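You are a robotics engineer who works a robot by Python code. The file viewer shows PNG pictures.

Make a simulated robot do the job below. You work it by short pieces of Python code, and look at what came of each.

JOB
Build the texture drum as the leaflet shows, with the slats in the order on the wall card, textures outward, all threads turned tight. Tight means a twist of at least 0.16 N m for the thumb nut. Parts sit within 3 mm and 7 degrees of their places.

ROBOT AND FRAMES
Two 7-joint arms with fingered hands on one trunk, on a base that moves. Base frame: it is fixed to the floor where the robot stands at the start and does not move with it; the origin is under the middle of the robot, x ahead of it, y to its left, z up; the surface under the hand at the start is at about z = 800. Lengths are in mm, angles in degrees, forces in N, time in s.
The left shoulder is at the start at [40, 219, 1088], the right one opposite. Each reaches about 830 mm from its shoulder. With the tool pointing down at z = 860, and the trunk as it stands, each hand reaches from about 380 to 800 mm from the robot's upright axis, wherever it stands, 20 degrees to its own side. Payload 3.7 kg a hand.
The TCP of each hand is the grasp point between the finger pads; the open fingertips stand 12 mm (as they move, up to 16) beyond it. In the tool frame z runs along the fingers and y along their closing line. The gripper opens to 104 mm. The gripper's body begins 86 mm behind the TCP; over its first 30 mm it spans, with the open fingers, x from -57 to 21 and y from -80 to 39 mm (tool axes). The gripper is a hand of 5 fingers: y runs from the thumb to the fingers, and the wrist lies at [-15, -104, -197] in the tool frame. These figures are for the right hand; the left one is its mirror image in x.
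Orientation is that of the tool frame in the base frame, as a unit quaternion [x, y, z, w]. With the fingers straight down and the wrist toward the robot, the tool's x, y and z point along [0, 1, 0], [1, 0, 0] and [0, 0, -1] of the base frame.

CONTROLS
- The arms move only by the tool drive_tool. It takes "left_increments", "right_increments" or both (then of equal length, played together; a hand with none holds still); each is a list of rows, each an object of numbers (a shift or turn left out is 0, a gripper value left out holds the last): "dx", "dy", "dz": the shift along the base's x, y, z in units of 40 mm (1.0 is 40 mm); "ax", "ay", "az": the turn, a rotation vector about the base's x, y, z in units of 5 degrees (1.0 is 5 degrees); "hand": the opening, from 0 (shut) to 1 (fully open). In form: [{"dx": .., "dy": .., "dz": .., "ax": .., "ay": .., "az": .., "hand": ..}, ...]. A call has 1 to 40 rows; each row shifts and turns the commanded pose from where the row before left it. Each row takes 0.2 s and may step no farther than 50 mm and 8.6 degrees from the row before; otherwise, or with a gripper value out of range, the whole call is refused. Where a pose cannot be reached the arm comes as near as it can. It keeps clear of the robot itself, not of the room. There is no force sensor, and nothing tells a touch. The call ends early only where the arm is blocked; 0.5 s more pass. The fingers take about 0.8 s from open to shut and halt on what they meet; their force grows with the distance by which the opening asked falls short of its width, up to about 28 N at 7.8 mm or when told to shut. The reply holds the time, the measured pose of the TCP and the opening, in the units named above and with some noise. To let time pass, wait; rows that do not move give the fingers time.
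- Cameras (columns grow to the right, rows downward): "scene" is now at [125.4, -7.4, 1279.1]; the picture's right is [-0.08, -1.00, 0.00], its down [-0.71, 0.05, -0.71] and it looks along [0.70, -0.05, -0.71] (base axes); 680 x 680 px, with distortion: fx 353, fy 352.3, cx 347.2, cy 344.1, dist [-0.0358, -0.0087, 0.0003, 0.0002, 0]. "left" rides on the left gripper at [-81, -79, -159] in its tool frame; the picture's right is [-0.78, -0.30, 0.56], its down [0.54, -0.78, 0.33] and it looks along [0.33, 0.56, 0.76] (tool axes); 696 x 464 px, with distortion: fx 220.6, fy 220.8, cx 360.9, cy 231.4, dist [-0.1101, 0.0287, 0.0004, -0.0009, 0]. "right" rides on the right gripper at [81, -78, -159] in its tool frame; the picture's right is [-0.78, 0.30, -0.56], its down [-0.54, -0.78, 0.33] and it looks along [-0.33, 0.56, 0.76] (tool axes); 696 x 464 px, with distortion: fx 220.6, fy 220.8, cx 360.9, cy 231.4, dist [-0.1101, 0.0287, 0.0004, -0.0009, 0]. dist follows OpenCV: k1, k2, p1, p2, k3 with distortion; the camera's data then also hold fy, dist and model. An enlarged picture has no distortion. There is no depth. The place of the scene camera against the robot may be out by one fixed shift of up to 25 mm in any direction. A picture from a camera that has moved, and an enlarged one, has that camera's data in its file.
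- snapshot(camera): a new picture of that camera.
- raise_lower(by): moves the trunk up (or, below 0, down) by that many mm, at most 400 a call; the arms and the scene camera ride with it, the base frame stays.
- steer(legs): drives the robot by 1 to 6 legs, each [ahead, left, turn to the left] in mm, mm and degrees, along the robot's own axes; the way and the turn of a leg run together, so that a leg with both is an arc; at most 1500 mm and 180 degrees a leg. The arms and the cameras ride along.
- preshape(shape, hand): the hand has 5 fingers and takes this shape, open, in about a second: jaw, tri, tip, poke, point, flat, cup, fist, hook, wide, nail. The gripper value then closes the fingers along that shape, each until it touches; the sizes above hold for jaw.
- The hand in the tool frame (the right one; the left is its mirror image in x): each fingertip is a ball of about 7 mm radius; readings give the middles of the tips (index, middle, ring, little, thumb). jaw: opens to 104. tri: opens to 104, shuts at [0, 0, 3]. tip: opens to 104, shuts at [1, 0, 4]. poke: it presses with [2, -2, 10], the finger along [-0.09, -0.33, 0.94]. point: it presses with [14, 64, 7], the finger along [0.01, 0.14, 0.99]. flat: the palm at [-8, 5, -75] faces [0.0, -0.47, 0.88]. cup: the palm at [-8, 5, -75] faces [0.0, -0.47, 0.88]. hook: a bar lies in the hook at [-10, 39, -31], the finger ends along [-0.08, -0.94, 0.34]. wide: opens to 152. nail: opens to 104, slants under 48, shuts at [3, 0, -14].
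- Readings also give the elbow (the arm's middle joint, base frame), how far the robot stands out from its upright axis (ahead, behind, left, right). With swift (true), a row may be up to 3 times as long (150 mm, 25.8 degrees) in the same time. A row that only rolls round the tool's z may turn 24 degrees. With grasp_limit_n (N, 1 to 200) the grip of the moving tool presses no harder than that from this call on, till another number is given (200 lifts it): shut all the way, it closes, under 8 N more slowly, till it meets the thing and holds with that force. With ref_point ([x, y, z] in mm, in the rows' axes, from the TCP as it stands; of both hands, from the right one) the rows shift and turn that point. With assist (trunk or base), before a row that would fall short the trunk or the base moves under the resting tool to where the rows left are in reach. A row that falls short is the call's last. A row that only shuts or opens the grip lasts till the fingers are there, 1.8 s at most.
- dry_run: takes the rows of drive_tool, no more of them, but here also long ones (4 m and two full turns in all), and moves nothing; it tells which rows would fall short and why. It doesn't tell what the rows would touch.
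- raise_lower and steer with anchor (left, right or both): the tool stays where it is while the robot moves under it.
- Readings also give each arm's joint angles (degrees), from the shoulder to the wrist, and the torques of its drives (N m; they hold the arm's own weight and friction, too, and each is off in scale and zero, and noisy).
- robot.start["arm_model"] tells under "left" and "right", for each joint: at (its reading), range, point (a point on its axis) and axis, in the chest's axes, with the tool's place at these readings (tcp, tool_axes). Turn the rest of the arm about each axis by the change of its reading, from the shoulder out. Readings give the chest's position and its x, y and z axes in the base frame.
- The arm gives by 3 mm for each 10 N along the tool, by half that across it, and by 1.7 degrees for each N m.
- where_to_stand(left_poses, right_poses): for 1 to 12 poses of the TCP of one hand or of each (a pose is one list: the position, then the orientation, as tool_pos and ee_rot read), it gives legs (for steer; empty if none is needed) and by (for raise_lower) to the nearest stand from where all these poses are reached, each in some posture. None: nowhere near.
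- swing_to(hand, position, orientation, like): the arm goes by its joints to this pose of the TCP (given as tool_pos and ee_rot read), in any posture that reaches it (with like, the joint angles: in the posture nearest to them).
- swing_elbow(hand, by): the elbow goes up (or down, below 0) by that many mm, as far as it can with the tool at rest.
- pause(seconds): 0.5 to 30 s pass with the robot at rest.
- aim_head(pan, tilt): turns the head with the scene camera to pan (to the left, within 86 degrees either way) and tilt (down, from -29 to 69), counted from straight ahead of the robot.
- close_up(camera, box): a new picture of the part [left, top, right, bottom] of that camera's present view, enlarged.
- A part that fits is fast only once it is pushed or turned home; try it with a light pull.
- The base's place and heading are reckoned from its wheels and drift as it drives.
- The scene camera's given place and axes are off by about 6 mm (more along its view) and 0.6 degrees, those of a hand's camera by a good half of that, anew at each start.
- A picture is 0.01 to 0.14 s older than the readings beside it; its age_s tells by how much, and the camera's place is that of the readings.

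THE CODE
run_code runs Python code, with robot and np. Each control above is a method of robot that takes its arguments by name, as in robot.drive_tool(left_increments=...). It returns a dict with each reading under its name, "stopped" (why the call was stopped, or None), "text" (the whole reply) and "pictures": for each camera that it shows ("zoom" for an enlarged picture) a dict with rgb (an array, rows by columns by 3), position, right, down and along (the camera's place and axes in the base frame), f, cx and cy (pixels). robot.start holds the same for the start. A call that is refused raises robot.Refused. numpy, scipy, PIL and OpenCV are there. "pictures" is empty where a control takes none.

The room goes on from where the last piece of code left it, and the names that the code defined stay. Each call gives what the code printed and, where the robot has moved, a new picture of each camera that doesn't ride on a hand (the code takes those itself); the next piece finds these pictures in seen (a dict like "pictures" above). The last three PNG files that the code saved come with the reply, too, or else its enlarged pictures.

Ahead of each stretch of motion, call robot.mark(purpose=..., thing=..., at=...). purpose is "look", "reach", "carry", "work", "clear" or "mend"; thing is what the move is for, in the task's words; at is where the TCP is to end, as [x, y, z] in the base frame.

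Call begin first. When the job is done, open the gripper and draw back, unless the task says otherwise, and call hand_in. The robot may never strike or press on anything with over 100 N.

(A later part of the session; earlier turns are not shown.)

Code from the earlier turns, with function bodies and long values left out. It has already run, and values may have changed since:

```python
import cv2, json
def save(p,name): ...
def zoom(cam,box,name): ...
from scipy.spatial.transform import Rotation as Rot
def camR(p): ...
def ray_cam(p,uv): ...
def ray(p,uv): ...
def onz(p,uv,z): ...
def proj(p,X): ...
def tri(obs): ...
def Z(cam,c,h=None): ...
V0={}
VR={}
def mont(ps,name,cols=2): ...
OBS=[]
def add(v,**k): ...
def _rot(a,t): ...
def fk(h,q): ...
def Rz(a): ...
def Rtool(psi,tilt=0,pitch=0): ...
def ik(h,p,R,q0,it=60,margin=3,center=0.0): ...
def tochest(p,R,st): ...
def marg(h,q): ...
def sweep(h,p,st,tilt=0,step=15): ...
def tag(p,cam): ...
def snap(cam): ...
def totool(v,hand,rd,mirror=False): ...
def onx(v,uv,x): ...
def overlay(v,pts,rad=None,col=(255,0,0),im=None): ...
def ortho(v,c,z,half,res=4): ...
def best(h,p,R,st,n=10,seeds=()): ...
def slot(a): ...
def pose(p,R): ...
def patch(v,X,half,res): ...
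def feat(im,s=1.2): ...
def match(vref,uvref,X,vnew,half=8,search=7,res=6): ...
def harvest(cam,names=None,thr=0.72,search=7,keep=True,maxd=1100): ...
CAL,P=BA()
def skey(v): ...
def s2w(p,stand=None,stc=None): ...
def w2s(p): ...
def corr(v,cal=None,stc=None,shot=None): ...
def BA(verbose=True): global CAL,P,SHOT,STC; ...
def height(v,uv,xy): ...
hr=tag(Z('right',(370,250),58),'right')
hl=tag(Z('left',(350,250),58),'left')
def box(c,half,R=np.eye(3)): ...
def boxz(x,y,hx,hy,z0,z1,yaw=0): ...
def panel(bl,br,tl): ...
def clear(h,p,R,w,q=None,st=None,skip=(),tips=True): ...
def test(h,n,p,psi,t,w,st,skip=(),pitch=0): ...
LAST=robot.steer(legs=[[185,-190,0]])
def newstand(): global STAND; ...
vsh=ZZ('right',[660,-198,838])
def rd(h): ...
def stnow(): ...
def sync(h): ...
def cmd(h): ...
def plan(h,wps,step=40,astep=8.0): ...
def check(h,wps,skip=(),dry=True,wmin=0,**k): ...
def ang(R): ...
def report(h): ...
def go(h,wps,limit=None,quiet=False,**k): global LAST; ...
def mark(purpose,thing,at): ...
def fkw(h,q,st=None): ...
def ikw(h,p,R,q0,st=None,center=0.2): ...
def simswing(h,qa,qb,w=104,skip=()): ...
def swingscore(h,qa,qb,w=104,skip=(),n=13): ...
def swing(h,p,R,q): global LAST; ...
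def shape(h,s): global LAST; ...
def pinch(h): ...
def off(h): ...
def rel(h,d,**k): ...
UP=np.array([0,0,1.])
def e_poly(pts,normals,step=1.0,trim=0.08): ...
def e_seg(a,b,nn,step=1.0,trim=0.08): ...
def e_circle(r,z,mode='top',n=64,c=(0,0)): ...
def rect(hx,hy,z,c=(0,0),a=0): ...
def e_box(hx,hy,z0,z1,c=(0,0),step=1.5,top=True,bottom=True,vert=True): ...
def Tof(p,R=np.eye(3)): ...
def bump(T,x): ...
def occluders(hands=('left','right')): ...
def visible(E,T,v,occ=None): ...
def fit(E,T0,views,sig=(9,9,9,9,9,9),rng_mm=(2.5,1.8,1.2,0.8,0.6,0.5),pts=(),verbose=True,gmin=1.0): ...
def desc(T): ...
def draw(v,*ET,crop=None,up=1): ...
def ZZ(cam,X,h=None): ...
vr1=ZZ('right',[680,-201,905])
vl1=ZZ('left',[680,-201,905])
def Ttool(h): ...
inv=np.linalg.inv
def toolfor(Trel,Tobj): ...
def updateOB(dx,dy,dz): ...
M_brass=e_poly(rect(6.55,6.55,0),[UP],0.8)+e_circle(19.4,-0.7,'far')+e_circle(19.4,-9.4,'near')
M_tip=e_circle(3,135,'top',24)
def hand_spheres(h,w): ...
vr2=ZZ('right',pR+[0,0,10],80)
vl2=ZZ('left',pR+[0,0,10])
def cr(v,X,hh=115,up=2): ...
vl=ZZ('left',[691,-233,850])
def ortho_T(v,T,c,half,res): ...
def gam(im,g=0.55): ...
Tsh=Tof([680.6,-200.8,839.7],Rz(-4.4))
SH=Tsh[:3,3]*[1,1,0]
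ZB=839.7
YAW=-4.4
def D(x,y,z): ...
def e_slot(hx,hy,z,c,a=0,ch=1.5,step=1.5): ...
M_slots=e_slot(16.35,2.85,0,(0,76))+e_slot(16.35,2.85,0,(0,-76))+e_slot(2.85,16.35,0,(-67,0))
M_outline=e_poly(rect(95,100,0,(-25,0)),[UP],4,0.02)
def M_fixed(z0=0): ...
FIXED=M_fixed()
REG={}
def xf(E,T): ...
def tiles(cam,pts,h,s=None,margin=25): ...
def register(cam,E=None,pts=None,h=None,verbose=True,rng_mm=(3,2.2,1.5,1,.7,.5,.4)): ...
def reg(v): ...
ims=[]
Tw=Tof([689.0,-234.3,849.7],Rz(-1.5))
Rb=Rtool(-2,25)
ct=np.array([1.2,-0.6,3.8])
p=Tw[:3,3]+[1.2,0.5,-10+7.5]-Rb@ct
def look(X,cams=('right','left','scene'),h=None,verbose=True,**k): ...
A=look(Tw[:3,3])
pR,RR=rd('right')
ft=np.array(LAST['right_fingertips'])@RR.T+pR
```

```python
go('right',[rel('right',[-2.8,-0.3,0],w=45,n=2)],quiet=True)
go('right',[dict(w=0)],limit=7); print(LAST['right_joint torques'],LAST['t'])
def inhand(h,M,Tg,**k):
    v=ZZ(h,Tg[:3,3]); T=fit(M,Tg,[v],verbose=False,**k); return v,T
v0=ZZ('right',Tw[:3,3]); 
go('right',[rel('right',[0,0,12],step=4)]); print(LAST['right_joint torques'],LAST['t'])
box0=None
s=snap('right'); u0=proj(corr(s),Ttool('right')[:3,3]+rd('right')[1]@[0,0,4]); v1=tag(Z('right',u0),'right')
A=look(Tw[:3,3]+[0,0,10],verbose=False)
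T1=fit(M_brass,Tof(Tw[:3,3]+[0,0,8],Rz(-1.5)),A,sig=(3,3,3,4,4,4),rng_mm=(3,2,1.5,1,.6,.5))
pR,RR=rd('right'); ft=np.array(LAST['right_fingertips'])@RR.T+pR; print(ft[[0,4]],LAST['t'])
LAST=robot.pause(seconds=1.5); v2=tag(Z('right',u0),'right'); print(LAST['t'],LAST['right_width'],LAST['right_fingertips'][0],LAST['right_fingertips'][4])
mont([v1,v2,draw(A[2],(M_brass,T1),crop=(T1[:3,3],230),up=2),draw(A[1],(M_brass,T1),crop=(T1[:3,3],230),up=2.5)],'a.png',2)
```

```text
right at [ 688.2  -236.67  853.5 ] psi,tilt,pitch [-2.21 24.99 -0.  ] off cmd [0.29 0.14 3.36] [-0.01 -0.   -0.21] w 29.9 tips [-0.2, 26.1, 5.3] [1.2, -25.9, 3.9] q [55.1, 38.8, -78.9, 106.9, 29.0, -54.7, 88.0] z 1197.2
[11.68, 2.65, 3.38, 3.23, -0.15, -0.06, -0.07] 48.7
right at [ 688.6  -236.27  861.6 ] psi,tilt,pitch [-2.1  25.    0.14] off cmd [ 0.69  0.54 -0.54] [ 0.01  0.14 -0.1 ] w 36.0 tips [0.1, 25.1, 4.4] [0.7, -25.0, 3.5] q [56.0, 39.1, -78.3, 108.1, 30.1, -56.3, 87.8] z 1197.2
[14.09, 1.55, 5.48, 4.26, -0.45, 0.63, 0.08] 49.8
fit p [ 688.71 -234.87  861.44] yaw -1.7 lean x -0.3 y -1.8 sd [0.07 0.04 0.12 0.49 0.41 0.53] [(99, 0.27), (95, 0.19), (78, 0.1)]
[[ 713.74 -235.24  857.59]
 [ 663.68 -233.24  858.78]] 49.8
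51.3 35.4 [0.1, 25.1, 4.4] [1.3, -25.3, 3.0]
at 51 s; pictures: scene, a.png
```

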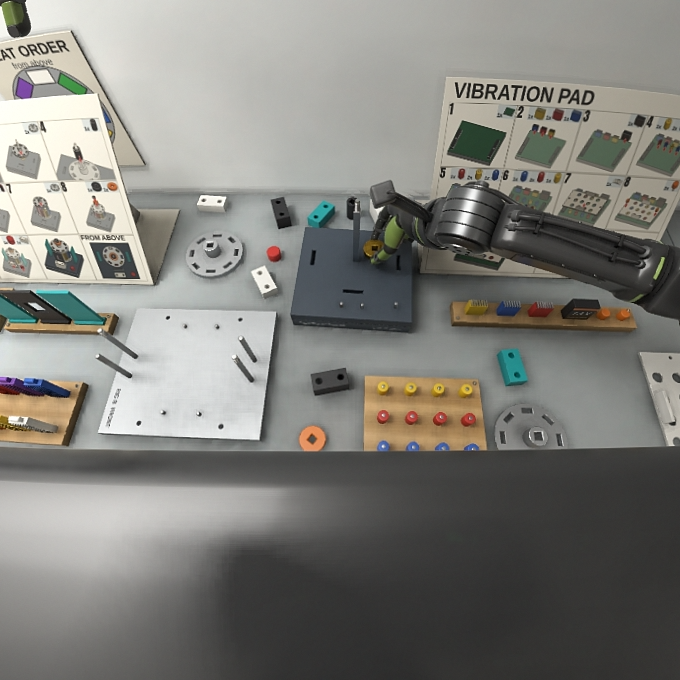

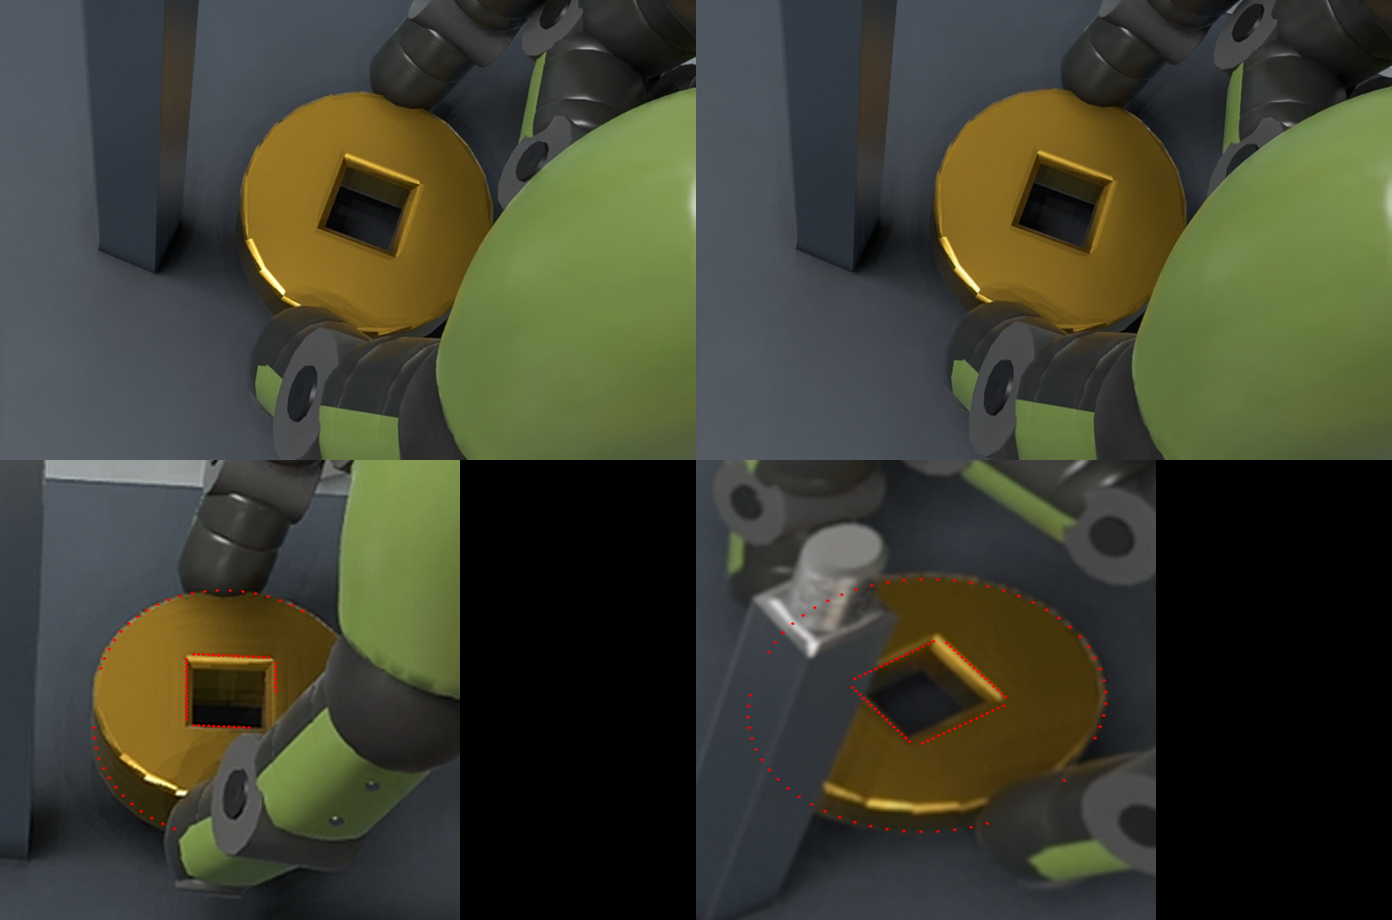

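```python
def slip(v1,v2,c,r):
    g1,g2=[cv2.GaussianBlur(cv2.cvtColor(v['rgb'],cv2.COLOR_RGB2GRAY).astype(np.float32),(0,0),1.2) for v in (v1,v2)]
    m=np.zeros(g1.shape,np.uint8); cv2.circle(m,tuple(int(x) for x in c),int(r),255,-1)
    cc,W=cv2.findTransformECC(g1,g2,np.eye(2,3,dtype=np.float32),cv2.MOTION_AFFINE,(3,200,1e-7),m,1)
    return cc,np.sqrt(np.linalg.det(W[:,:2])),W@np.r_[c,1]-c
print(slip(v1,v2,(368,205),85),slip(v1,v2,(405,60),35))
for v in (v1,v2,v0,vr1,vsh): print((v['position']-v['tcp'])@v['Rt'])
A=look(T1[:3,3],verbose=True); T2=fit(M_brass,T1,A,sig=(3,3,3,4,4,4),rng_mm=(1.5,1,.6,.5)); report('right')
print((inv(Ttool('right'))@T2)[:3,3])
save(dict(rgb=np.zeros((8,8,3),np.uint8)),'a.png')
```

```text
(0.9993347673897529, np.float32(0.9991073), array([-2.38, -3.26])) (0.9927848617561033, np.float32(0.9939608), array([-4.76, -2.04]))
[  80.85  -77.29 -160.7 ]
[  80.76  -77.29 -160.74]
[  80.06  -77.47 -159.07]
[  79.74  -78.36 -159.72]
[  79.68  -76.26 -159.29]
reg right 5 shift at target [-1.79  1.68 -0.66] rot [ 0.   -0.03 -0.06]
reg left 6 shift at target [ 0.93  0.47 -0.8 ] rot [-0.14 -0.19  0.09]
reg scene 6 shift at target [-0.54 -0.17 -0.86] rot [-0.06  0.06 -0.06]
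fit p [ 688.81 -234.08  861.47] yaw -0.9 lean x -0.7 y -2.7 sd [0.07 0.04 0.12 0.49 0.39 0.54] [(104, 0.31), (91, 0.21), (85, 0.1)]
right at [ 688.4  -236.07  861.4 ] psi,tilt,pitch [-2.1  25.    0.14] off cmd [ 0.49  0.74 -0.74] [ 0.01  0.14 -0.1 ] w 35.4 tips [0.1, 25.1, 4.4] [1.3, -25.3, 3.0] q [56.0, 39.1, -78.3, 108.1, 30.0, -56.3, 87.8] z 1197.2
[1.84 0.34 0.78]
at 51 s; pictures: a.png
```

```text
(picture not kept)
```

```python
def avgT(a,b): return Tof((a[:3,3]+b[:3,3])/2,Rot.from_matrix([a[:3,:3],b[:3,:3]]).mean().as_matrix())
def Tcmd(h): return Tof(*cmd(h))
Tnow=Tof([688.75,-234.4,861.45],Rot.from_rotvec([1.5,-0.3,0],degrees=True).as_matrix()@Rz(-1.6))
REL=inv(Tcmd('right'))@Tnow
p1,R1=toolfor(REL,Tof(SH+[0,0,989],Rz(YAW)))
mark('carry','brass washer',p1-[0,0,139])
c0=cmd('right')[0]
wps=[dict(p=c0+[0,0,30],step=15),dict(p=[c0[0]-2,c0[1],p1[2]-8],R=R1,step=28),dict(p=[c0[0]-3,c0[1]+8,p1[2]+4]),dict(p=p1,step=13)]
go('right',wps)
Tp=Tcmd('right')@REL
A=look(Tp[:3,3]-[0,0,8]); T2=fit(M_brass,Tp,A,sig=(3,3,3,4,4,4),rng_mm=(2.5,2,1.5,1,.6,.5)); print(desc(Tp),LAST['t'])
mont([draw(v,(M_brass,T2),(FIXED,Tsh),crop=(T2[:3,3]-[0,0,8],230),up=u) for v,u in zip(A,(1.2,2,1.6))],'a.png',3)
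```

```text
right at [ 680.18 -202.57  990.2 ] psi,tilt,pitch [-4.96 23.43  0.29] off cmd [0.54 0.58 0.45] [-0.05  0.05 -0.16] w 34.9 tips [-1.3, 24.6, 3.9] [0.2, -23.7, 2.9] q [71.2, 33.5, -74.2, 116.1, 42.5, -76.9, 92.9] z 1195.6
reg right 6 shift at target [-0.99  1.34 -0.51] rot [-0.44  0.54  0.07]
reg left 6 shift at target [ 1.03  0.61 -0.72] rot [-0.13 -0.1   0.13]
reg scene 6 shift at target [-0.58 -0.2  -1.03] rot [-0.07 -0.2  -0.03]
fit p [ 681.82 -200.72  987.36] yaw -4.7 lean x 3.6 y -0.3 sd [0.06 0.05 0.13 0.43 0.45 0.55] [(77, 0.21), (105, 0.14), (39, 0.12)]
p [ 680.6 -200.8  989. ] yaw -4.4 lean x -0.0 y 0.0 53.7
at 54 s; pictures: scene, a.png
```

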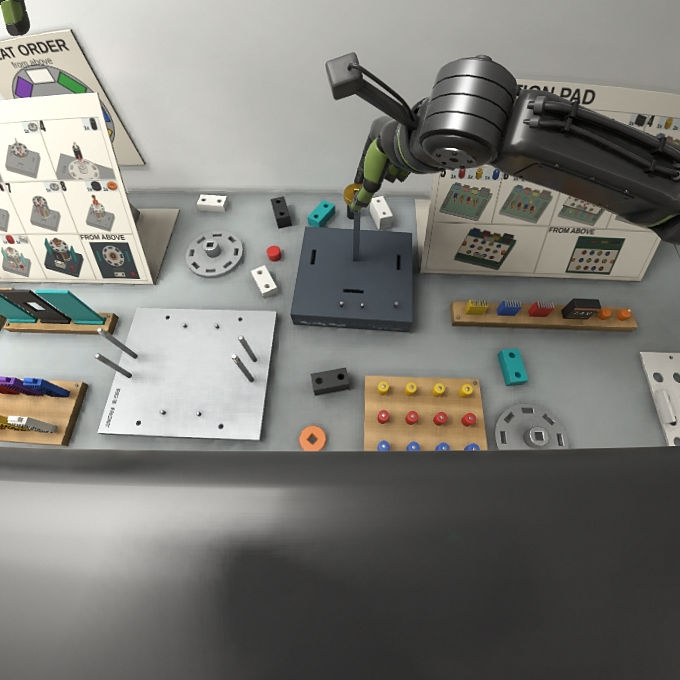

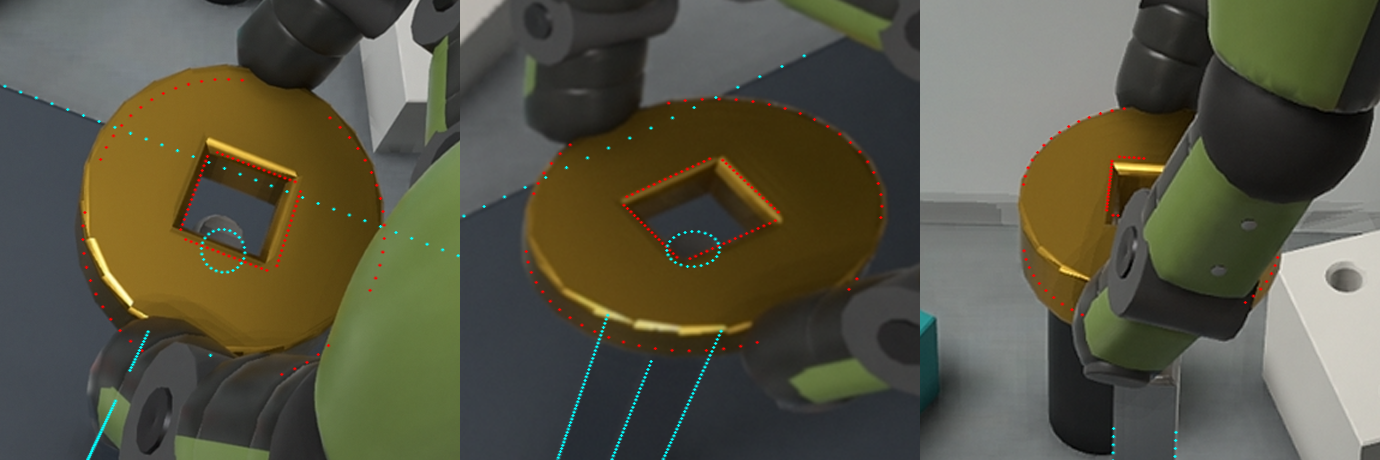

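```python
def jac(h):
    q=np.array(LAST[h+'_joint angles']); p,R,pts,axs=fk(h,q); return np.cross(axs,p-pts)/1000
TAU={}
def tare(h): TAU[h]=np.array(LAST[h+'_joint torques'])
def force(h):
    d=np.array(LAST[h+'_joint torques'])-TAU[h]; J=jac(h); w=1/np.array([.45,.5,.3,.3,.08,.08,.04])
    F=-np.linalg.lstsq(J*w[:,None],d*w,rcond=None)[0]; return Rz(stnow()[2])@F
tare('right')
mark('work','brass washer',p1-[0,0,139])
go('right',[rel('right',[-1.2,0,-4]),rel('right',[-1.2,0,-18],step=7),rel('right',[-1.2,0,-38],step=4)])
print('F',force('right'),LAST['right_joint torques'],TAU['right'])
Tp=Tcmd('right')@REL
A=[ZZ(c,Tp[:3,3]) for c in ('right','left','scene')]
mont([cr(v,Tp[:3,3],hh,230/hh) for v,hh in zip(A,(200,130,130))],'a.png',3)
```

```text
right at [ 679.38 -203.27  952.1 ] psi,tilt,pitch [-4.88 23.42  0.27] off cmd [ 0.94 -0.12  0.35] [-0.07  0.03 -0.08] w 35.4 tips [0.2, 26.7, 3.9] [0.3, -24.2, 2.5] q [66.7, 33.8, -76.2, 115.1, 37.3, -73.6, 93.4] z 1195.6
F [ 0.39  0.1  -0.27] [14.35, 0.26, 5.76, 3.24, -0.73, 0.49, 0.11] [14.61  0.51  5.85  2.8  -0.71  0.51  0.1 ]
at 56 s; pictures: scene, a.png
```

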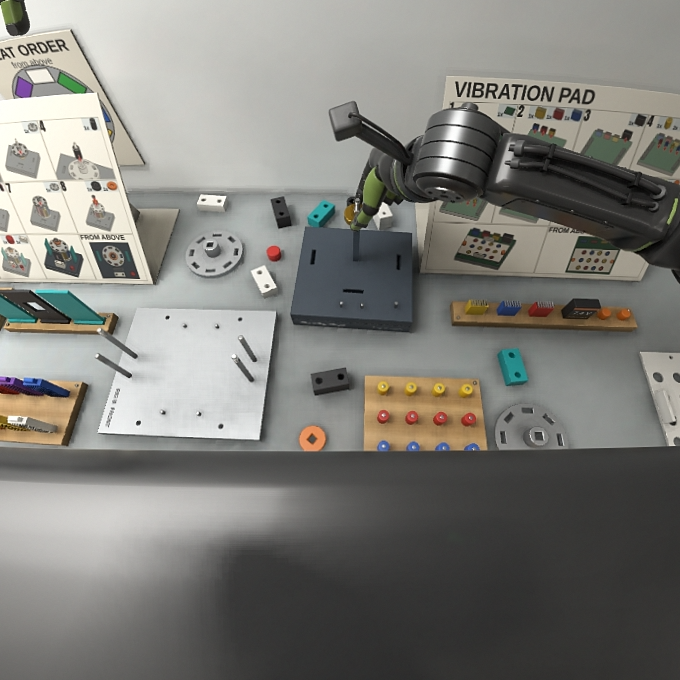

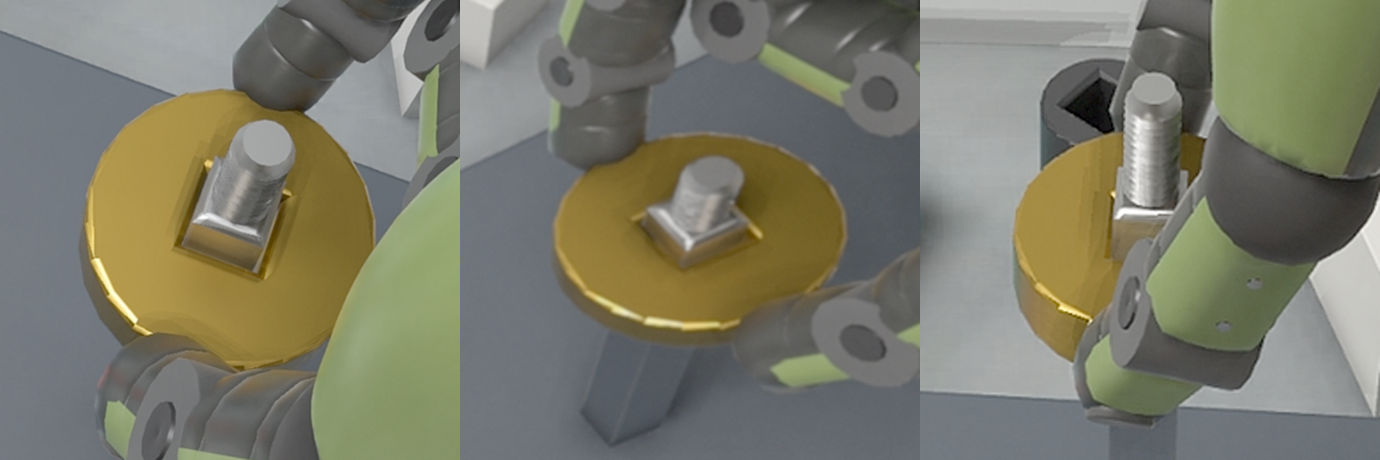

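```python
def about(h,X,R2):
    p,R=cmd(h); return X+R2@R.T@(p-X)
pc,Rc=cmd('right'); X=pc+Rc@pinch('right'); R2=Rtool(-4.8,25.2,0.3); p2=about('right',X,R2)
ok=go('right',[dict(p=p2-[0,0,55],R=R2,step=14)]); F=force('right'); print('F',F)
if ok and np.linalg.norm(F)<3.5:
    tare('right'); go('right',[dict(p=p2-[0,0,92],step=13),dict(p=p2-[0,0,102],step=3.4)]); print('F',force('right'))
Tp=Tcmd('right')@REL; print(desc(Tp))
A=[ZZ(c,Tp[:3,3]) for c in ('right','left','scene')]
mont([cr(v,Tp[:3,3],hh,230/hh) for v,hh in zip(A,(220,170,200))],'a.png',3)
```

```text
right at [ 680.38 -200.77  896.1 ] psi,tilt,pitch [-4.82 25.17  0.25] off cmd [ 1.94  2.46 -0.61] [-0.03 -0.02 -0.15] w 35.4 tips [-0.1, 24.7, 4.1] [0.3, -24.2, 2.5] q [60.3, 34.2, -79.2, 111.6, 29.6, -65.8, 95.0] z 1196.0
F [ 2.75  1.56 -2.77]
p [ 679.39 -200.86  896.03] yaw -4.3 lean x -0.1 y -1.7
at 57 s; pictures: scene, a.png
```

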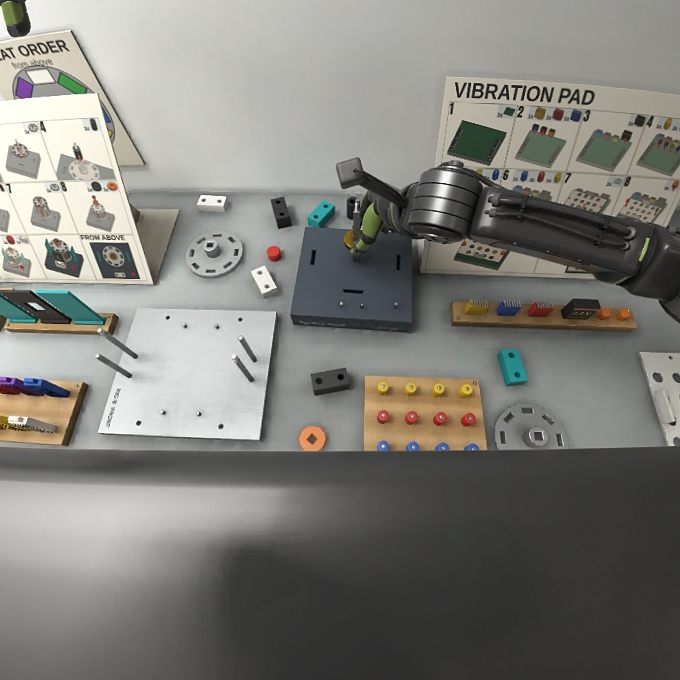

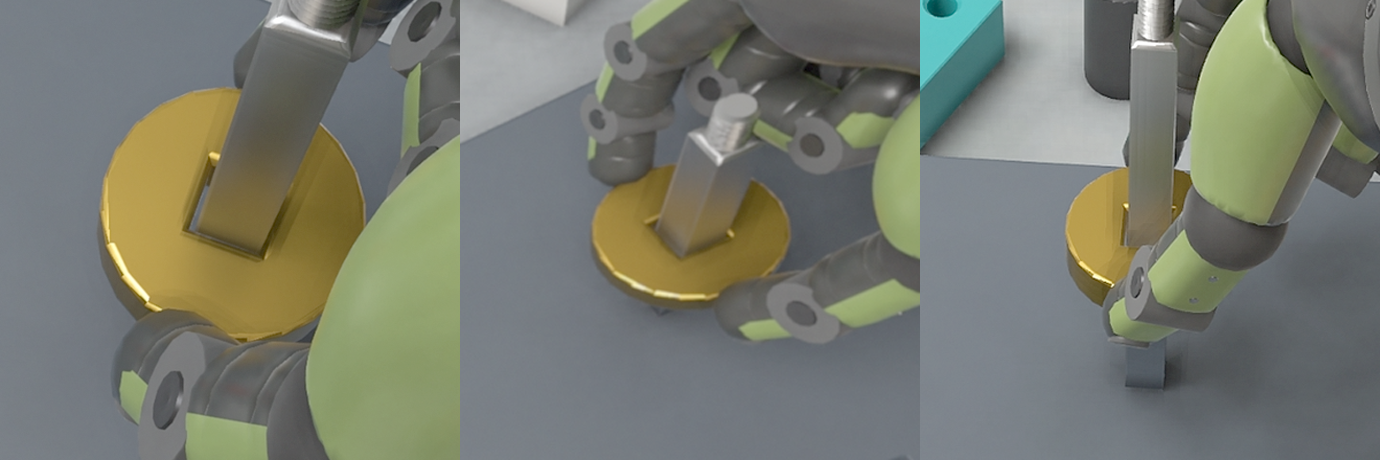

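```python
_drive=robot.drive_tool
TLOG=[]
def logt(free=True):
    for h in ('left','right'): TLOG.append((h,np.array(LAST[h+'_joint angles']),np.array(LAST[h+'_joint torques']),free))
go('right',[dict(p=p2-[0.7,1,93],step=13)]); tare('right')
go('right',[dict(p=p2-[0.7,1,104],step=3.7)]); print('F',force('right'))
Tp=Tcmd('right')@REL; print(desc(Tp))
A=look(D(0,0,10)); T=fit(M_brass,Tof(D(0,0,10),Rz(YAW)),A,sig=(1,1,3,2,2,2)); print(T[2,3]-ZB)
mont([cr(v,Tp[:3,3],hh,230/hh) for v,hh in zip(A,(220,170,200))],'a.png',3)
```

```text
right at [ 678.78 -203.77  860.  ] psi,tilt,pitch [-4.94 25.19  0.11] off cmd [1.04 0.46 1.29] [-0.02 -0.16 -0.26] w 35.9 tips [-0.1, 24.7, 4.1] [1.2, -24.1, 3.4] q [55.9, 33.8, -80.3, 108.6, 24.6, -61.9, 95.5] z 1196.0
right at [ 678.98 -202.77  852.8 ] psi,tilt,pitch [-4.75 25.27 -0.18] off cmd [1.24 1.46 5.09] [ 0.03 -0.45 -0.08] w 36.3 tips [0.0, 25.9, 3.9] [1.2, -24.1, 3.4] q [55.8, 33.7, -81.7, 107.7, 23.4, -60.5, 96.5] z 1197.0
F [-0.4  -2.8   6.87]
p [ 678.69 -201.86  847.03] yaw -4.3 lean x -0.1 y -1.7
reg right 4 shift at target [-0.12  1.57 -1.01] rot [-0.43  1.06  0.43]
reg left 6 shift at target [ 0.98  0.56 -0.72] rot [-0.05 -0.12  0.03]
reg scene 6 shift at target [-0.25 -0.18 -1.34] rot [-0.04  0.03 -0.07]
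fit p [ 680.29 -201.17  849.3 ] yaw -4.6 lean x -1.8 y -1.6 sd [0.1  0.05 0.18 0.71 0.62 0.68] [(54, 0.23), (76, 0.23), (48, 0.14)]
9.59946248320739
at 59 s; pictures: scene, a.png
```

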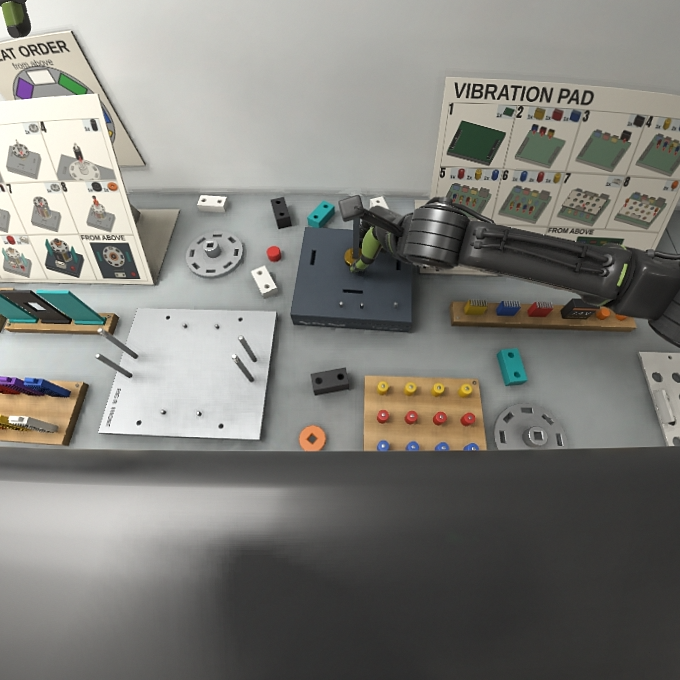

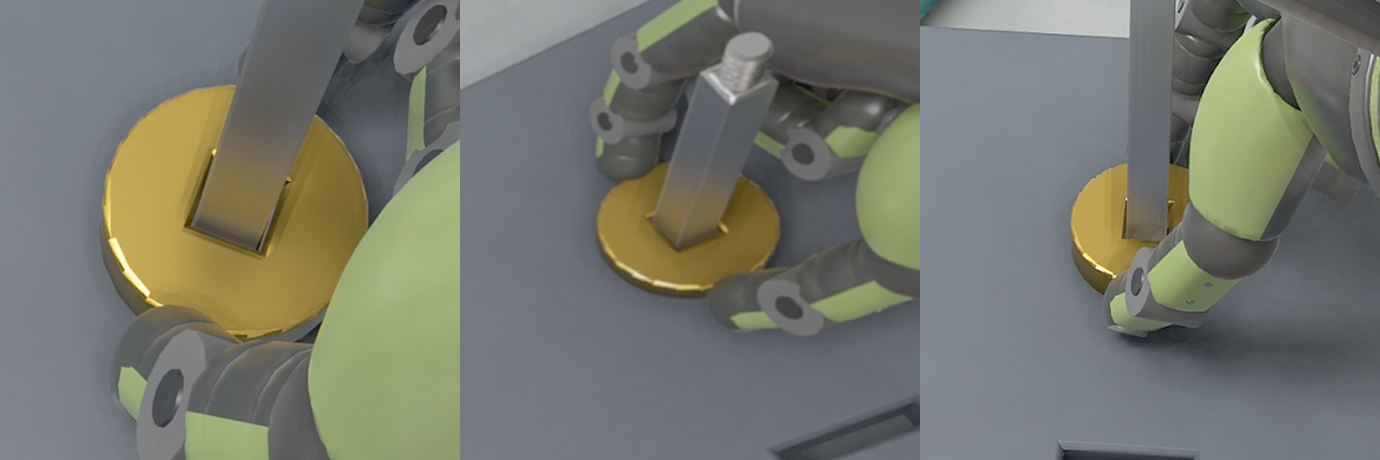

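```python
HUB2=P['hub2'].copy(); print(HUB2)
for psi in (10,30,50,85): test('right','disc2',HUB2-[0,0,6],psi,25,40,stnow())
c0=cmd('right')[0]
for psi in (30,85):
    Rd=Rtool(psi,25)
    wps=[dict(p=c0+[0,0,4],w=54,n=2),dict(p=c0+[-3,-14,30],step=20),dict(p=[600,-280,915],R=Rtool(psi*0.3,25)),dict(p=HUB2+[0,0,45],R=Rd,w=46),dict(p=HUB2+[0,0,-6])]
    check('right',wps)
```

```text
[ 371.6  -463.18  832.41]
disc2 10 25 margin 8 [-44.   5.  43. 136.  70. -81. -25.] [(27.4, 'table', 0), (49.0, 'teal2', 0), (62.0, 'motorrack', 0), (77.9, 'motors', 0)]
disc2 30 25 margin 14 [ 20. 102. -85. 130.   9.   8.  69.] [(27.4, 'table', 0), (41.6, 'teal2', 29), (52.0, 'motorrack', 0), (67.3, 'motors', 0)]
disc2 50 25 margin 19 [-41.  37.  28. 125.  88. -83. -40.] [(27.4, 'table', 0), (30.8, 'teal2', 32), (43.7, 'motorrack', 0), (58.3, 'motors', 0)]
disc2 85 25 margin 25 [-23.  63.  -2. 119. 100. -81. -57.] [(26.5, 'teal2', 32), (27.4, 'table', 0), (36.1, 'motorrack', 0), (49.8, 'motors', 26)]
17 rows; q [-11. 104. -59. 130.  51.  12.  29.] err 0.0 [((10.5, 0, 0), 'shaft'), ((13.6, 0, 0), 'base'), ((27.4, 16, 0), 'table'), ((38.1, 3, 32), 'vib'), ((41.6, 16, 29), 'teal2')]
every row is in reach
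right fingertips at the last pose, as now bent (base frame): [[395.0, -453.0, 823.0], [388.0, -497.0, 876.0], [395.0, -513.0, 875.0], [400.0, -525.0, 875.0], [352.0, -477.0, 824.0]]
18 rows; q [ 22.  85. -62. 119. 115. -58. -65.] err 0.0 [((10.5, 0, 0), 'shaft'), ((13.6, 0, 0), 'base'), ((26.5, 17, 32), 'teal2'), ((27.4, 17, 0), 'table'), ((34.2, 17, 0), 'motorrack')]
every row is in reach
right fingertips at the last pose, as now bent (base frame): [[374.0, -441.0, 823.0], [406.0, -472.0, 876.0], [424.0, -475.0, 875.0], [436.0, -478.0, 875.0], [369.0, -491.0, 824.0]]
at 59 s; pictures: scene
```

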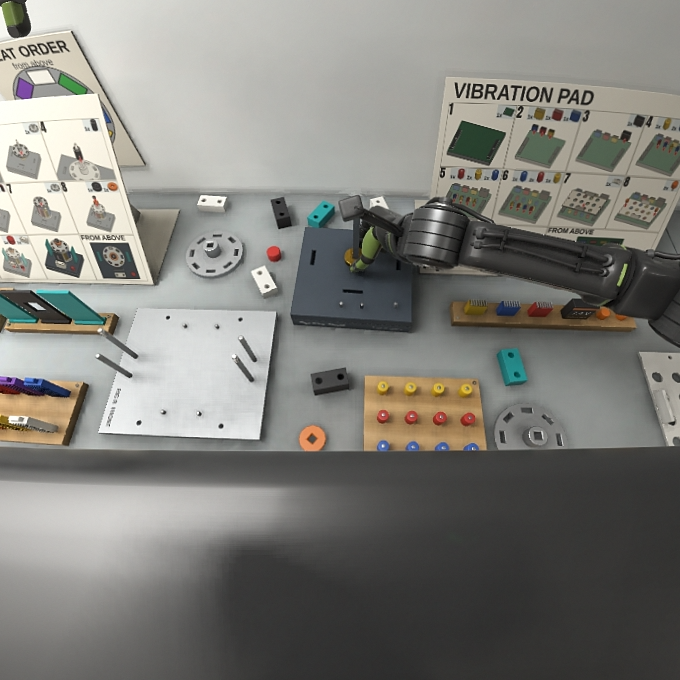

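```python
Rd=Rtool(87,25)
mark('clear','brass washer',c0+[-3,-25,35])
go('right',[dict(p=c0+[0,0,5],w=54,n=3)],limit=200,quiet=True)
mark('reach','lower disc',HUB2)
wps=[dict(p=c0+[-3,-25,35],step=22),dict(p=[600,-285,915],R=Rtool(25,25)),dict(p=HUB2+[0,0,35],R=Rd,w=46)]
go('right',wps); logt()
# disc model: origin at the plate's top middle
def slotc(k): a=np.radians(45*k); return 43*np.cos(a),43*np.sin(a)
M_dslots=sum([e_poly(rect(4.6,9.6,0,slotc(k),45*k),[UP],1.5) for k in range(8)],[])
M_disc=M_dslots+e_circle(53.6,-0.6,'far',128)+e_circle(53.6,-9.4,'near',128)+e_poly(rect(7.0,7.0,20),[UP],1)+e_circle(13.6,19.5,'far',40)
vr=ZZ('right',HUB2-[0,0,15],80); vs=ZZ('scene',HUB2)
Td=Tof(HUB2-[0,0,20],Rz(-3))
Tr=fit(M_disc,Td,[vr],sig=(3,3,2,.2,.2,3),rng_mm=(4,3,2,1.5,1,.6,.5)); Ts_=fit(M_disc,Td,[vs],sig=(3,3,.1,.1,.1,3),rng_mm=(3,2,1.5,1,.6,.5))
fit(M_disc,Td,[V0['disc2'],VR['disc2']],sig=(3,3,3,.2,.2,3))
mont([draw(vr,(M_disc,Tr)),draw(vs,(M_disc,Ts_))[110:570]],'a.png',2)
```

```text
right at [ 369.3  -463.31  867.5 ] psi,tilt,pitch [86.99 24.96  0.08] off cmd [-2.3  -0.13  0.09] [-0.09 -0.04 -0.01] w 47.6 tips [-0.7, 29.5, 3.9] [0.1, -30.8, 3.2] q [56.0, 88.9, -90.3, 123.9, 118.3, -61.2, -62.9] z 1197.4
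fit p [ 370.6  -462.18  812.7 ] yaw -2.8 lean x 0.2 y 0.2 sd [0.04 0.06 0.2  0.13 0.13 0.08] [(276, 0.26)]
fit p [ 372.33 -461.87  812.42] yaw -2.8 lean x 0.0 y -0.0 sd [0.05 0.07 0.1  0.08 0.09 0.1 ] [(191, 0.23)]
fit p [ 371.98 -462.95  810.48] yaw -3.2 lean x -0.1 y -0.0 sd [0.03 0.06 0.06 0.05 0.06 0.05] [(348, 0.17), (352, 0.26)]
at 64 s; pictures: scene, a.png
```

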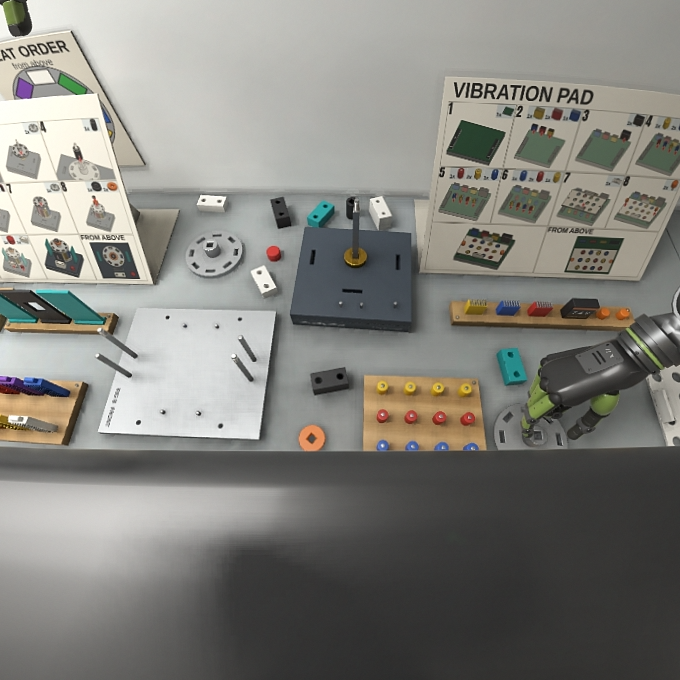

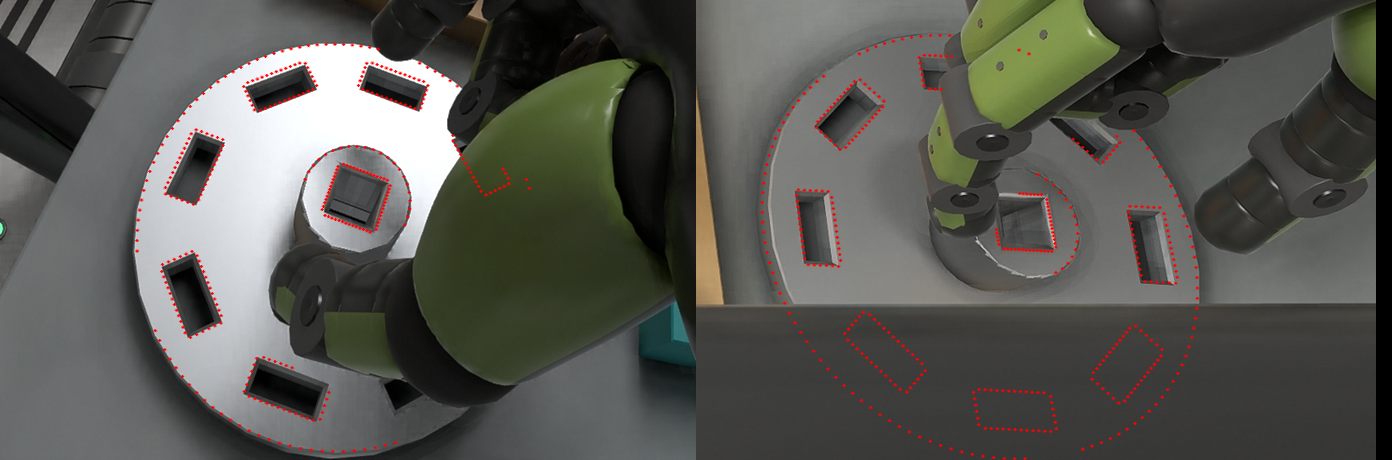

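```python
def mk_disc(r=43,hx=4.6,hy=9.6,hz=22,R=53.6,hh=7.0):
    S=sum([e_poly(rect(hx,hy,0,(r*np.cos(np.radians(45*k)),r*np.sin(np.radians(45*k))),45*k),[UP],1.5) for k in range(8)],[])
    return S+e_circle(R,-0.6,'far',128)+e_circle(R,-7.4,'near',128)+e_poly(rect(hh,hh,hz),[UP],1)+e_circle(13.6,hz-.5,'far',40)
Td=Tof(HUB2-[0,0,22],Rz(-3))
for kw in (dict(),dict(r=42.5),dict(r=43.5),dict(hx=4.4,hy=9.4),dict(hx=4.8,hy=9.8)):
    print(kw,end=' '); fit(mk_disc(**kw),Td,[V0['disc2'],VR['disc2'],vr],sig=(3,3,3,.2,.2,3),rng_mm=(2,1.2,.8,.6))
M_disc=mk_disc()
Tr=fit(M_disc,Td,[vr],sig=(3,3,2,.2,.2,3),rng_mm=(3,2,1.5,1,.6,.5))
mont([draw(vr,(M_disc,Tr))],'a.png',1)
```

```text
{} fit p [ 371.86 -462.47  810.94] yaw -3.2 lean x -0.1 y 0.1 sd [0.02 0.03 0.03 0.04 0.06 0.04] [(377, 0.22), (368, 0.28), (194, 0.4)]
{'r': 42.5} fit p [ 371.63 -462.55  810.96] yaw -3.4 lean x -0.1 y 0.9 sd [0.02 0.03 0.03 0.05 0.06 0.05] [(381, 0.28), (342, 0.34), (185, 0.27)]
{'r': 43.5} fit p [ 371.78 -462.64  810.79] yaw -3.2 lean x 0.0 y -0.6 sd [0.02 0.03 0.03 0.04 0.06 0.04] [(347, 0.16), (330, 0.27), (188, 0.31)]
{'hx': 4.4, 'hy': 9.4} fit p [ 371.94 -462.52  810.86] yaw -3.2 lean x -0.0 y 0.1 sd [0.02 0.03 0.03 0.04 0.05 0.04] [(366, 0.11), (356, 0.22), (196, 0.31)]
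{'hx': 4.8, 'hy': 9.8} fit p [ 371.48 -462.47  811.13] yaw -3.4 lean x 0.2 y 0.3 sd [0.02 0.03 0.04 0.05 0.06 0.05] [(356, 0.31), (316, 0.29), (195, 0.25)]
fit p [ 370.51 -462.3   812.11] yaw -3.2 lean x 0.2 y 0.1 sd [0.04 0.06 0.19 0.11 0.13 0.09] [(300, 0.26)]
at 64 s; pictures: a.png
```

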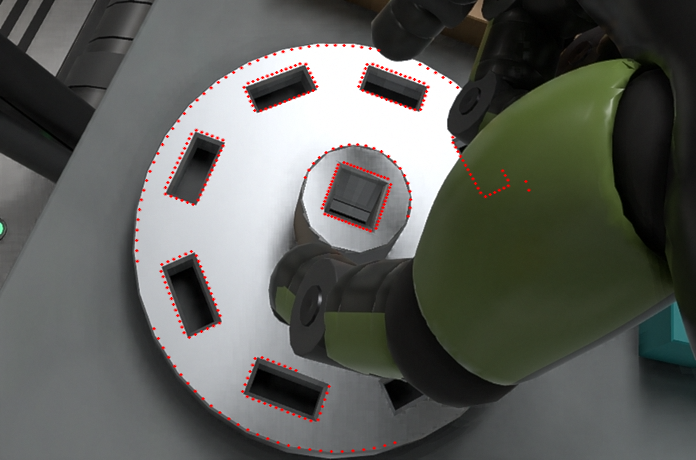

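```python
M_disc=mk_disc(hx=4.35,hy=9.35,hh=6.85)
allv={}
for n,v,uv in OBS:
    if 'tcp' in v: allv[v['_k']]=v
for v in (v0,v1,v2,vr,vl,vr1,vl1,hr,hl,vr2,vl2):
    if 'tcp' in v: corr(v); allv[v['_k']]=v
MOUNT={}
for h in ('left','right'):
    L=[v for v in allv.values() if v['cam']==h]
    pp=np.array([(v['position']-v['tcp'])@v['Rt'] for v in L]); rr=Rot.from_matrix([v['Rt'].T@v['_R'].T for v in L]); m=rr.mean()
    MOUNT[h]=Tof(pp.mean(0),m.as_matrix()); print(h,len(L),pp.mean(0),pp.std(0),(m.inv()*rr).as_rotvec(degrees=True).std(0))
def Tcamtool(v):
    """tool pose implied by a (corrected/registered) hand-camera view"""
    q=v if v.get('done') else corr(v); c=CAL[v['cam']]
    Tc=Tof(q['position'],camR(q).T); Tcal=Tof(c[:3],Rot.from_rotvec(c[3:6],degrees=True).as_matrix())
    return Tc@inv(Tcal)@inv(MOUNT[v['cam']])
Tt=Tcamtool(v1); Tg=Tt@Tof([1.8,0.3,0.8],Rtool(-2,25).T@Rz(-1.6))
T=fit(M_brass,Tg,[v1],sig=(3,3,3,2,2,3),rng_mm=(3,2,1.5,1,.6,.5)); print('washer top in cam-tool',(inv(Tt)@T)[:3,3])
T=fit(M_brass,Tof([688.8,-234.4,861.45],Rz(-1.6)),[v1],sig=(4,4,.01,2,2,3),rng_mm=(3,2,1.5,1,.6,.5)); print('with z fixed',(inv(Tt)@T)[:3,3])
Tr=fit(M_disc,Td,[vr],sig=(3,3,2,.2,.2,3),rng_mm=(3,2,1.5,1,.6,.5)); print(Tcamtool(vr)[:3,3],rd('right')[0],cmd('right')[0])
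save(dict(rgb=np.zeros((8,8,3),np.uint8)),'a.png')
```

```text
left 6 [ -80.96  -78.58 -158.89] [0.45 0.7  0.78] [0.06 0.04 0.07]
right 12 [  80.55  -77.47 -159.39] [0.6  0.99 0.68] [0.05 0.1  0.14]
fit p [ 691.81 -236.25  860.74] yaw -2.2 lean x -2.2 y 0.0 sd [0.27 0.08 0.64 0.91 0.73 0.77] [(107, 0.1)]
washer top in cam-tool [-0.01  2.77  2.52]
fit p [ 691.5  -236.21  861.45] yaw -2.3 lean x -1.7 y 0.3 sd [0.05 0.07 0.01 0.87 0.61 0.78] [(109, 0.11)]
with z fixed [0.31 2.47 1.89]
fit p [ 370.71 -462.22  811.33] yaw -3.2 lean x -0.0 y 0.2 sd [0.03 0.05 0.17 0.1  0.12 0.06] [(267, 0.05)]
[ 368.96 -463.95  866.96] [ 369.3  -463.31  867.5 ] [ 371.6  -463.18  867.41]
at 64 s; pictures: a.png
```

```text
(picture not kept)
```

```python
PC=dict(right=np.array([-0.6,2.2,4.5]),left=np.array([0,0,3.8]))
def pinch_cam(v): T=Tcamtool(v); return T[:3,:3]@PC[v['cam']]+T[:3,3]
d=Tr[:3,3]+[0,0,12.5]-pinch_cam(vr); print(d)
go('right',[rel('right',d+[0,0,14],w=42,step=16),rel('right',d,w=40,step=7)]); tare('right')
vr=ZZ('right',HUB2-[0,0,15],85); Tr=fit(M_disc,Tr,[vr],sig=(3,3,2,.2,.2,3),rng_mm=(3,2,1.5,1,.6,.5))
d=Tr[:3,3]+[0,0,12.5]-pinch_cam(vr); print('left to go',d)
pR,RR=rd('right'); ft=np.array(LAST['right_fingertips'])@RR.T+pR
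vs=ZZ('scene',HUB2)
mont([draw(vr,(M_disc,Tr)),overlay(corr(vs),ft,7)[110:570]],'a.png',2)
```

```text
[  2.99  -0.53 -38.8 ]
right at [ 374.   -463.41  827.7 ] psi,tilt,pitch [86.99 24.96  0.08] off cmd [-0.58  0.3  -0.91] [-0.09 -0.04 -0.01] w 37.4 tips [-0.6, 27.3, 4.2] [-0.9, -27.9, 3.3] q [52.3, 84.3, -92.3, 118.7, 116.9, -57.2, -66.1] z 1197.4
fit p [ 371.41 -463.14  812.08] yaw -3.3 lean x 0.0 y 0.3 sd [0.04 0.07 0.2  0.12 0.13 0.07] [(224, 0.05)]
left to go [-1.68 -0.95 -0.35]
at 65 s; pictures: scene, a.png
```

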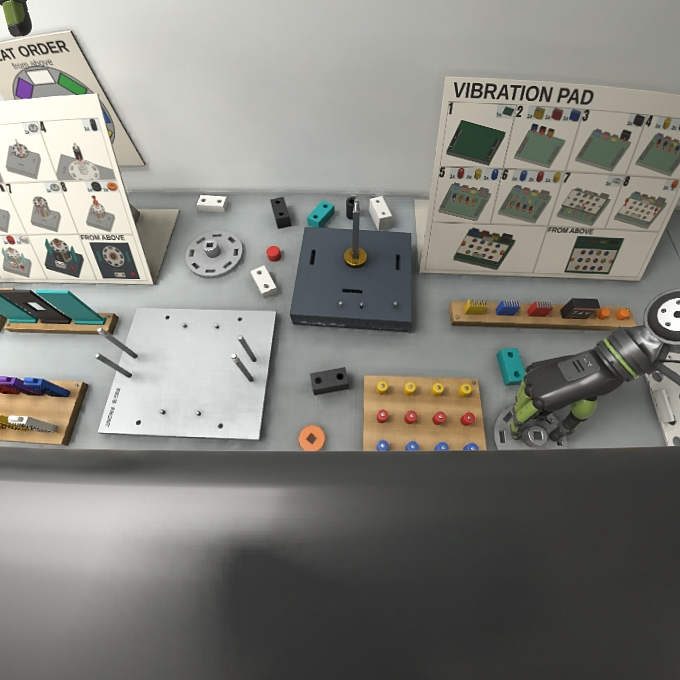

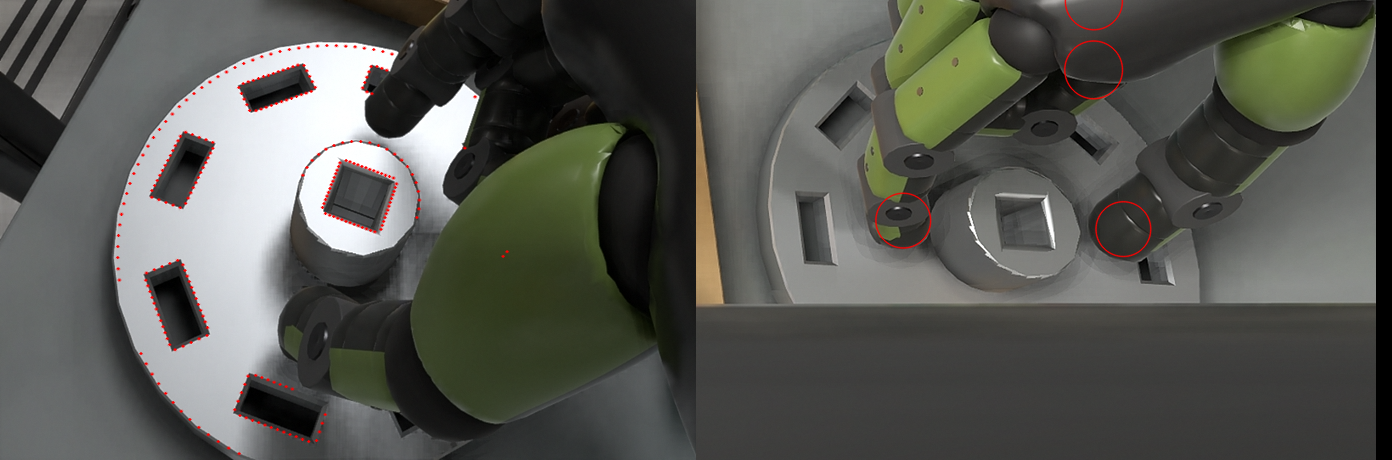

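```python
M_disc=mk_disc(hx=4.35,hy=9.35,hh=6.85,R=54.2)
go('right',[rel('right',d,w=35,n=2)],quiet=True); go('right',[dict(w=0)],limit=20)
vr0=ZZ('right',HUB2-[0,0,15],85); T0_=fit(M_disc,Tr,[vr0],sig=(3,3,2,2,2,3)); REL0=inv(Tcamtool(vr0))@T0_
mark('carry','lower disc',D(0,0,35))
go('right',[rel('right',[0,0,16],step=5.4),rel('right',[0,0,50],step=17)]); print('F',force('right'))
def held(h,M,REL,hh=None,sig=(3,3,3,4,4,4),rng_mm=(4,3,2,1.5,1,.6,.5,.4),verbose=True):
    v=ZZ(h,(Ttool(h)@REL)[:3,3],hh); Tt=Tcamtool(v); T=fit(M,Tt@REL,[v],sig=sig,rng_mm=rng_mm,verbose=verbose); return v,T,inv(Tt)@T
vr,T1,REL1=held('right',M_disc,REL0,90); print(REL0[:3,3],REL1[:3,3])
mont([draw(vr,(M_disc,T1)),ZZ('scene',T1[:3,3],70)['rgb'][110:570]],'a.png',2)
```

```text
right at [ 372.   -464.11  828.3 ] psi,tilt,pitch [86.99 24.96  0.08] off cmd [-0.91  0.55  0.03] [-0.09 -0.04 -0.01] w 19.5 tips [0.1, 17.1, 4.2] [-1.3, -19.1, 3.3] q [52.2, 84.5, -92.3, 118.8, 116.9, -57.2, -66.3] z 1197.4
fit p [ 370.21 -463.19  812.43] yaw -1.3 lean x 0.3 y -0.0 sd [0.04 0.07 0.2  0.13 0.15 0.07] [(277, 0.09)]
right at [ 373.9  -464.01  878.4 ] psi,tilt,pitch [86.99 24.84  0.08] off cmd [0.99 0.65 0.13] [-0.09 -0.15 -0.01] w 19.6 tips [0.1, 17.1, 4.2] [0.1, -19.3, 2.7] q [55.8, 89.4, -87.6, 124.2, 119.2, -63.0, -62.0] z 1197.4
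F [-0.21  0.27 -3.18]
fit p [ 373.39 -464.23  861.6 ] yaw -3.3 lean x 0.2 y 1.0 sd [0.04 0.07 0.21 0.15 0.17 0.07] [(270, 0.07)]
[-6.24  1.32 15.92] [-5.75  1.13 16.14]
at 69 s; pictures: scene, a.png
```

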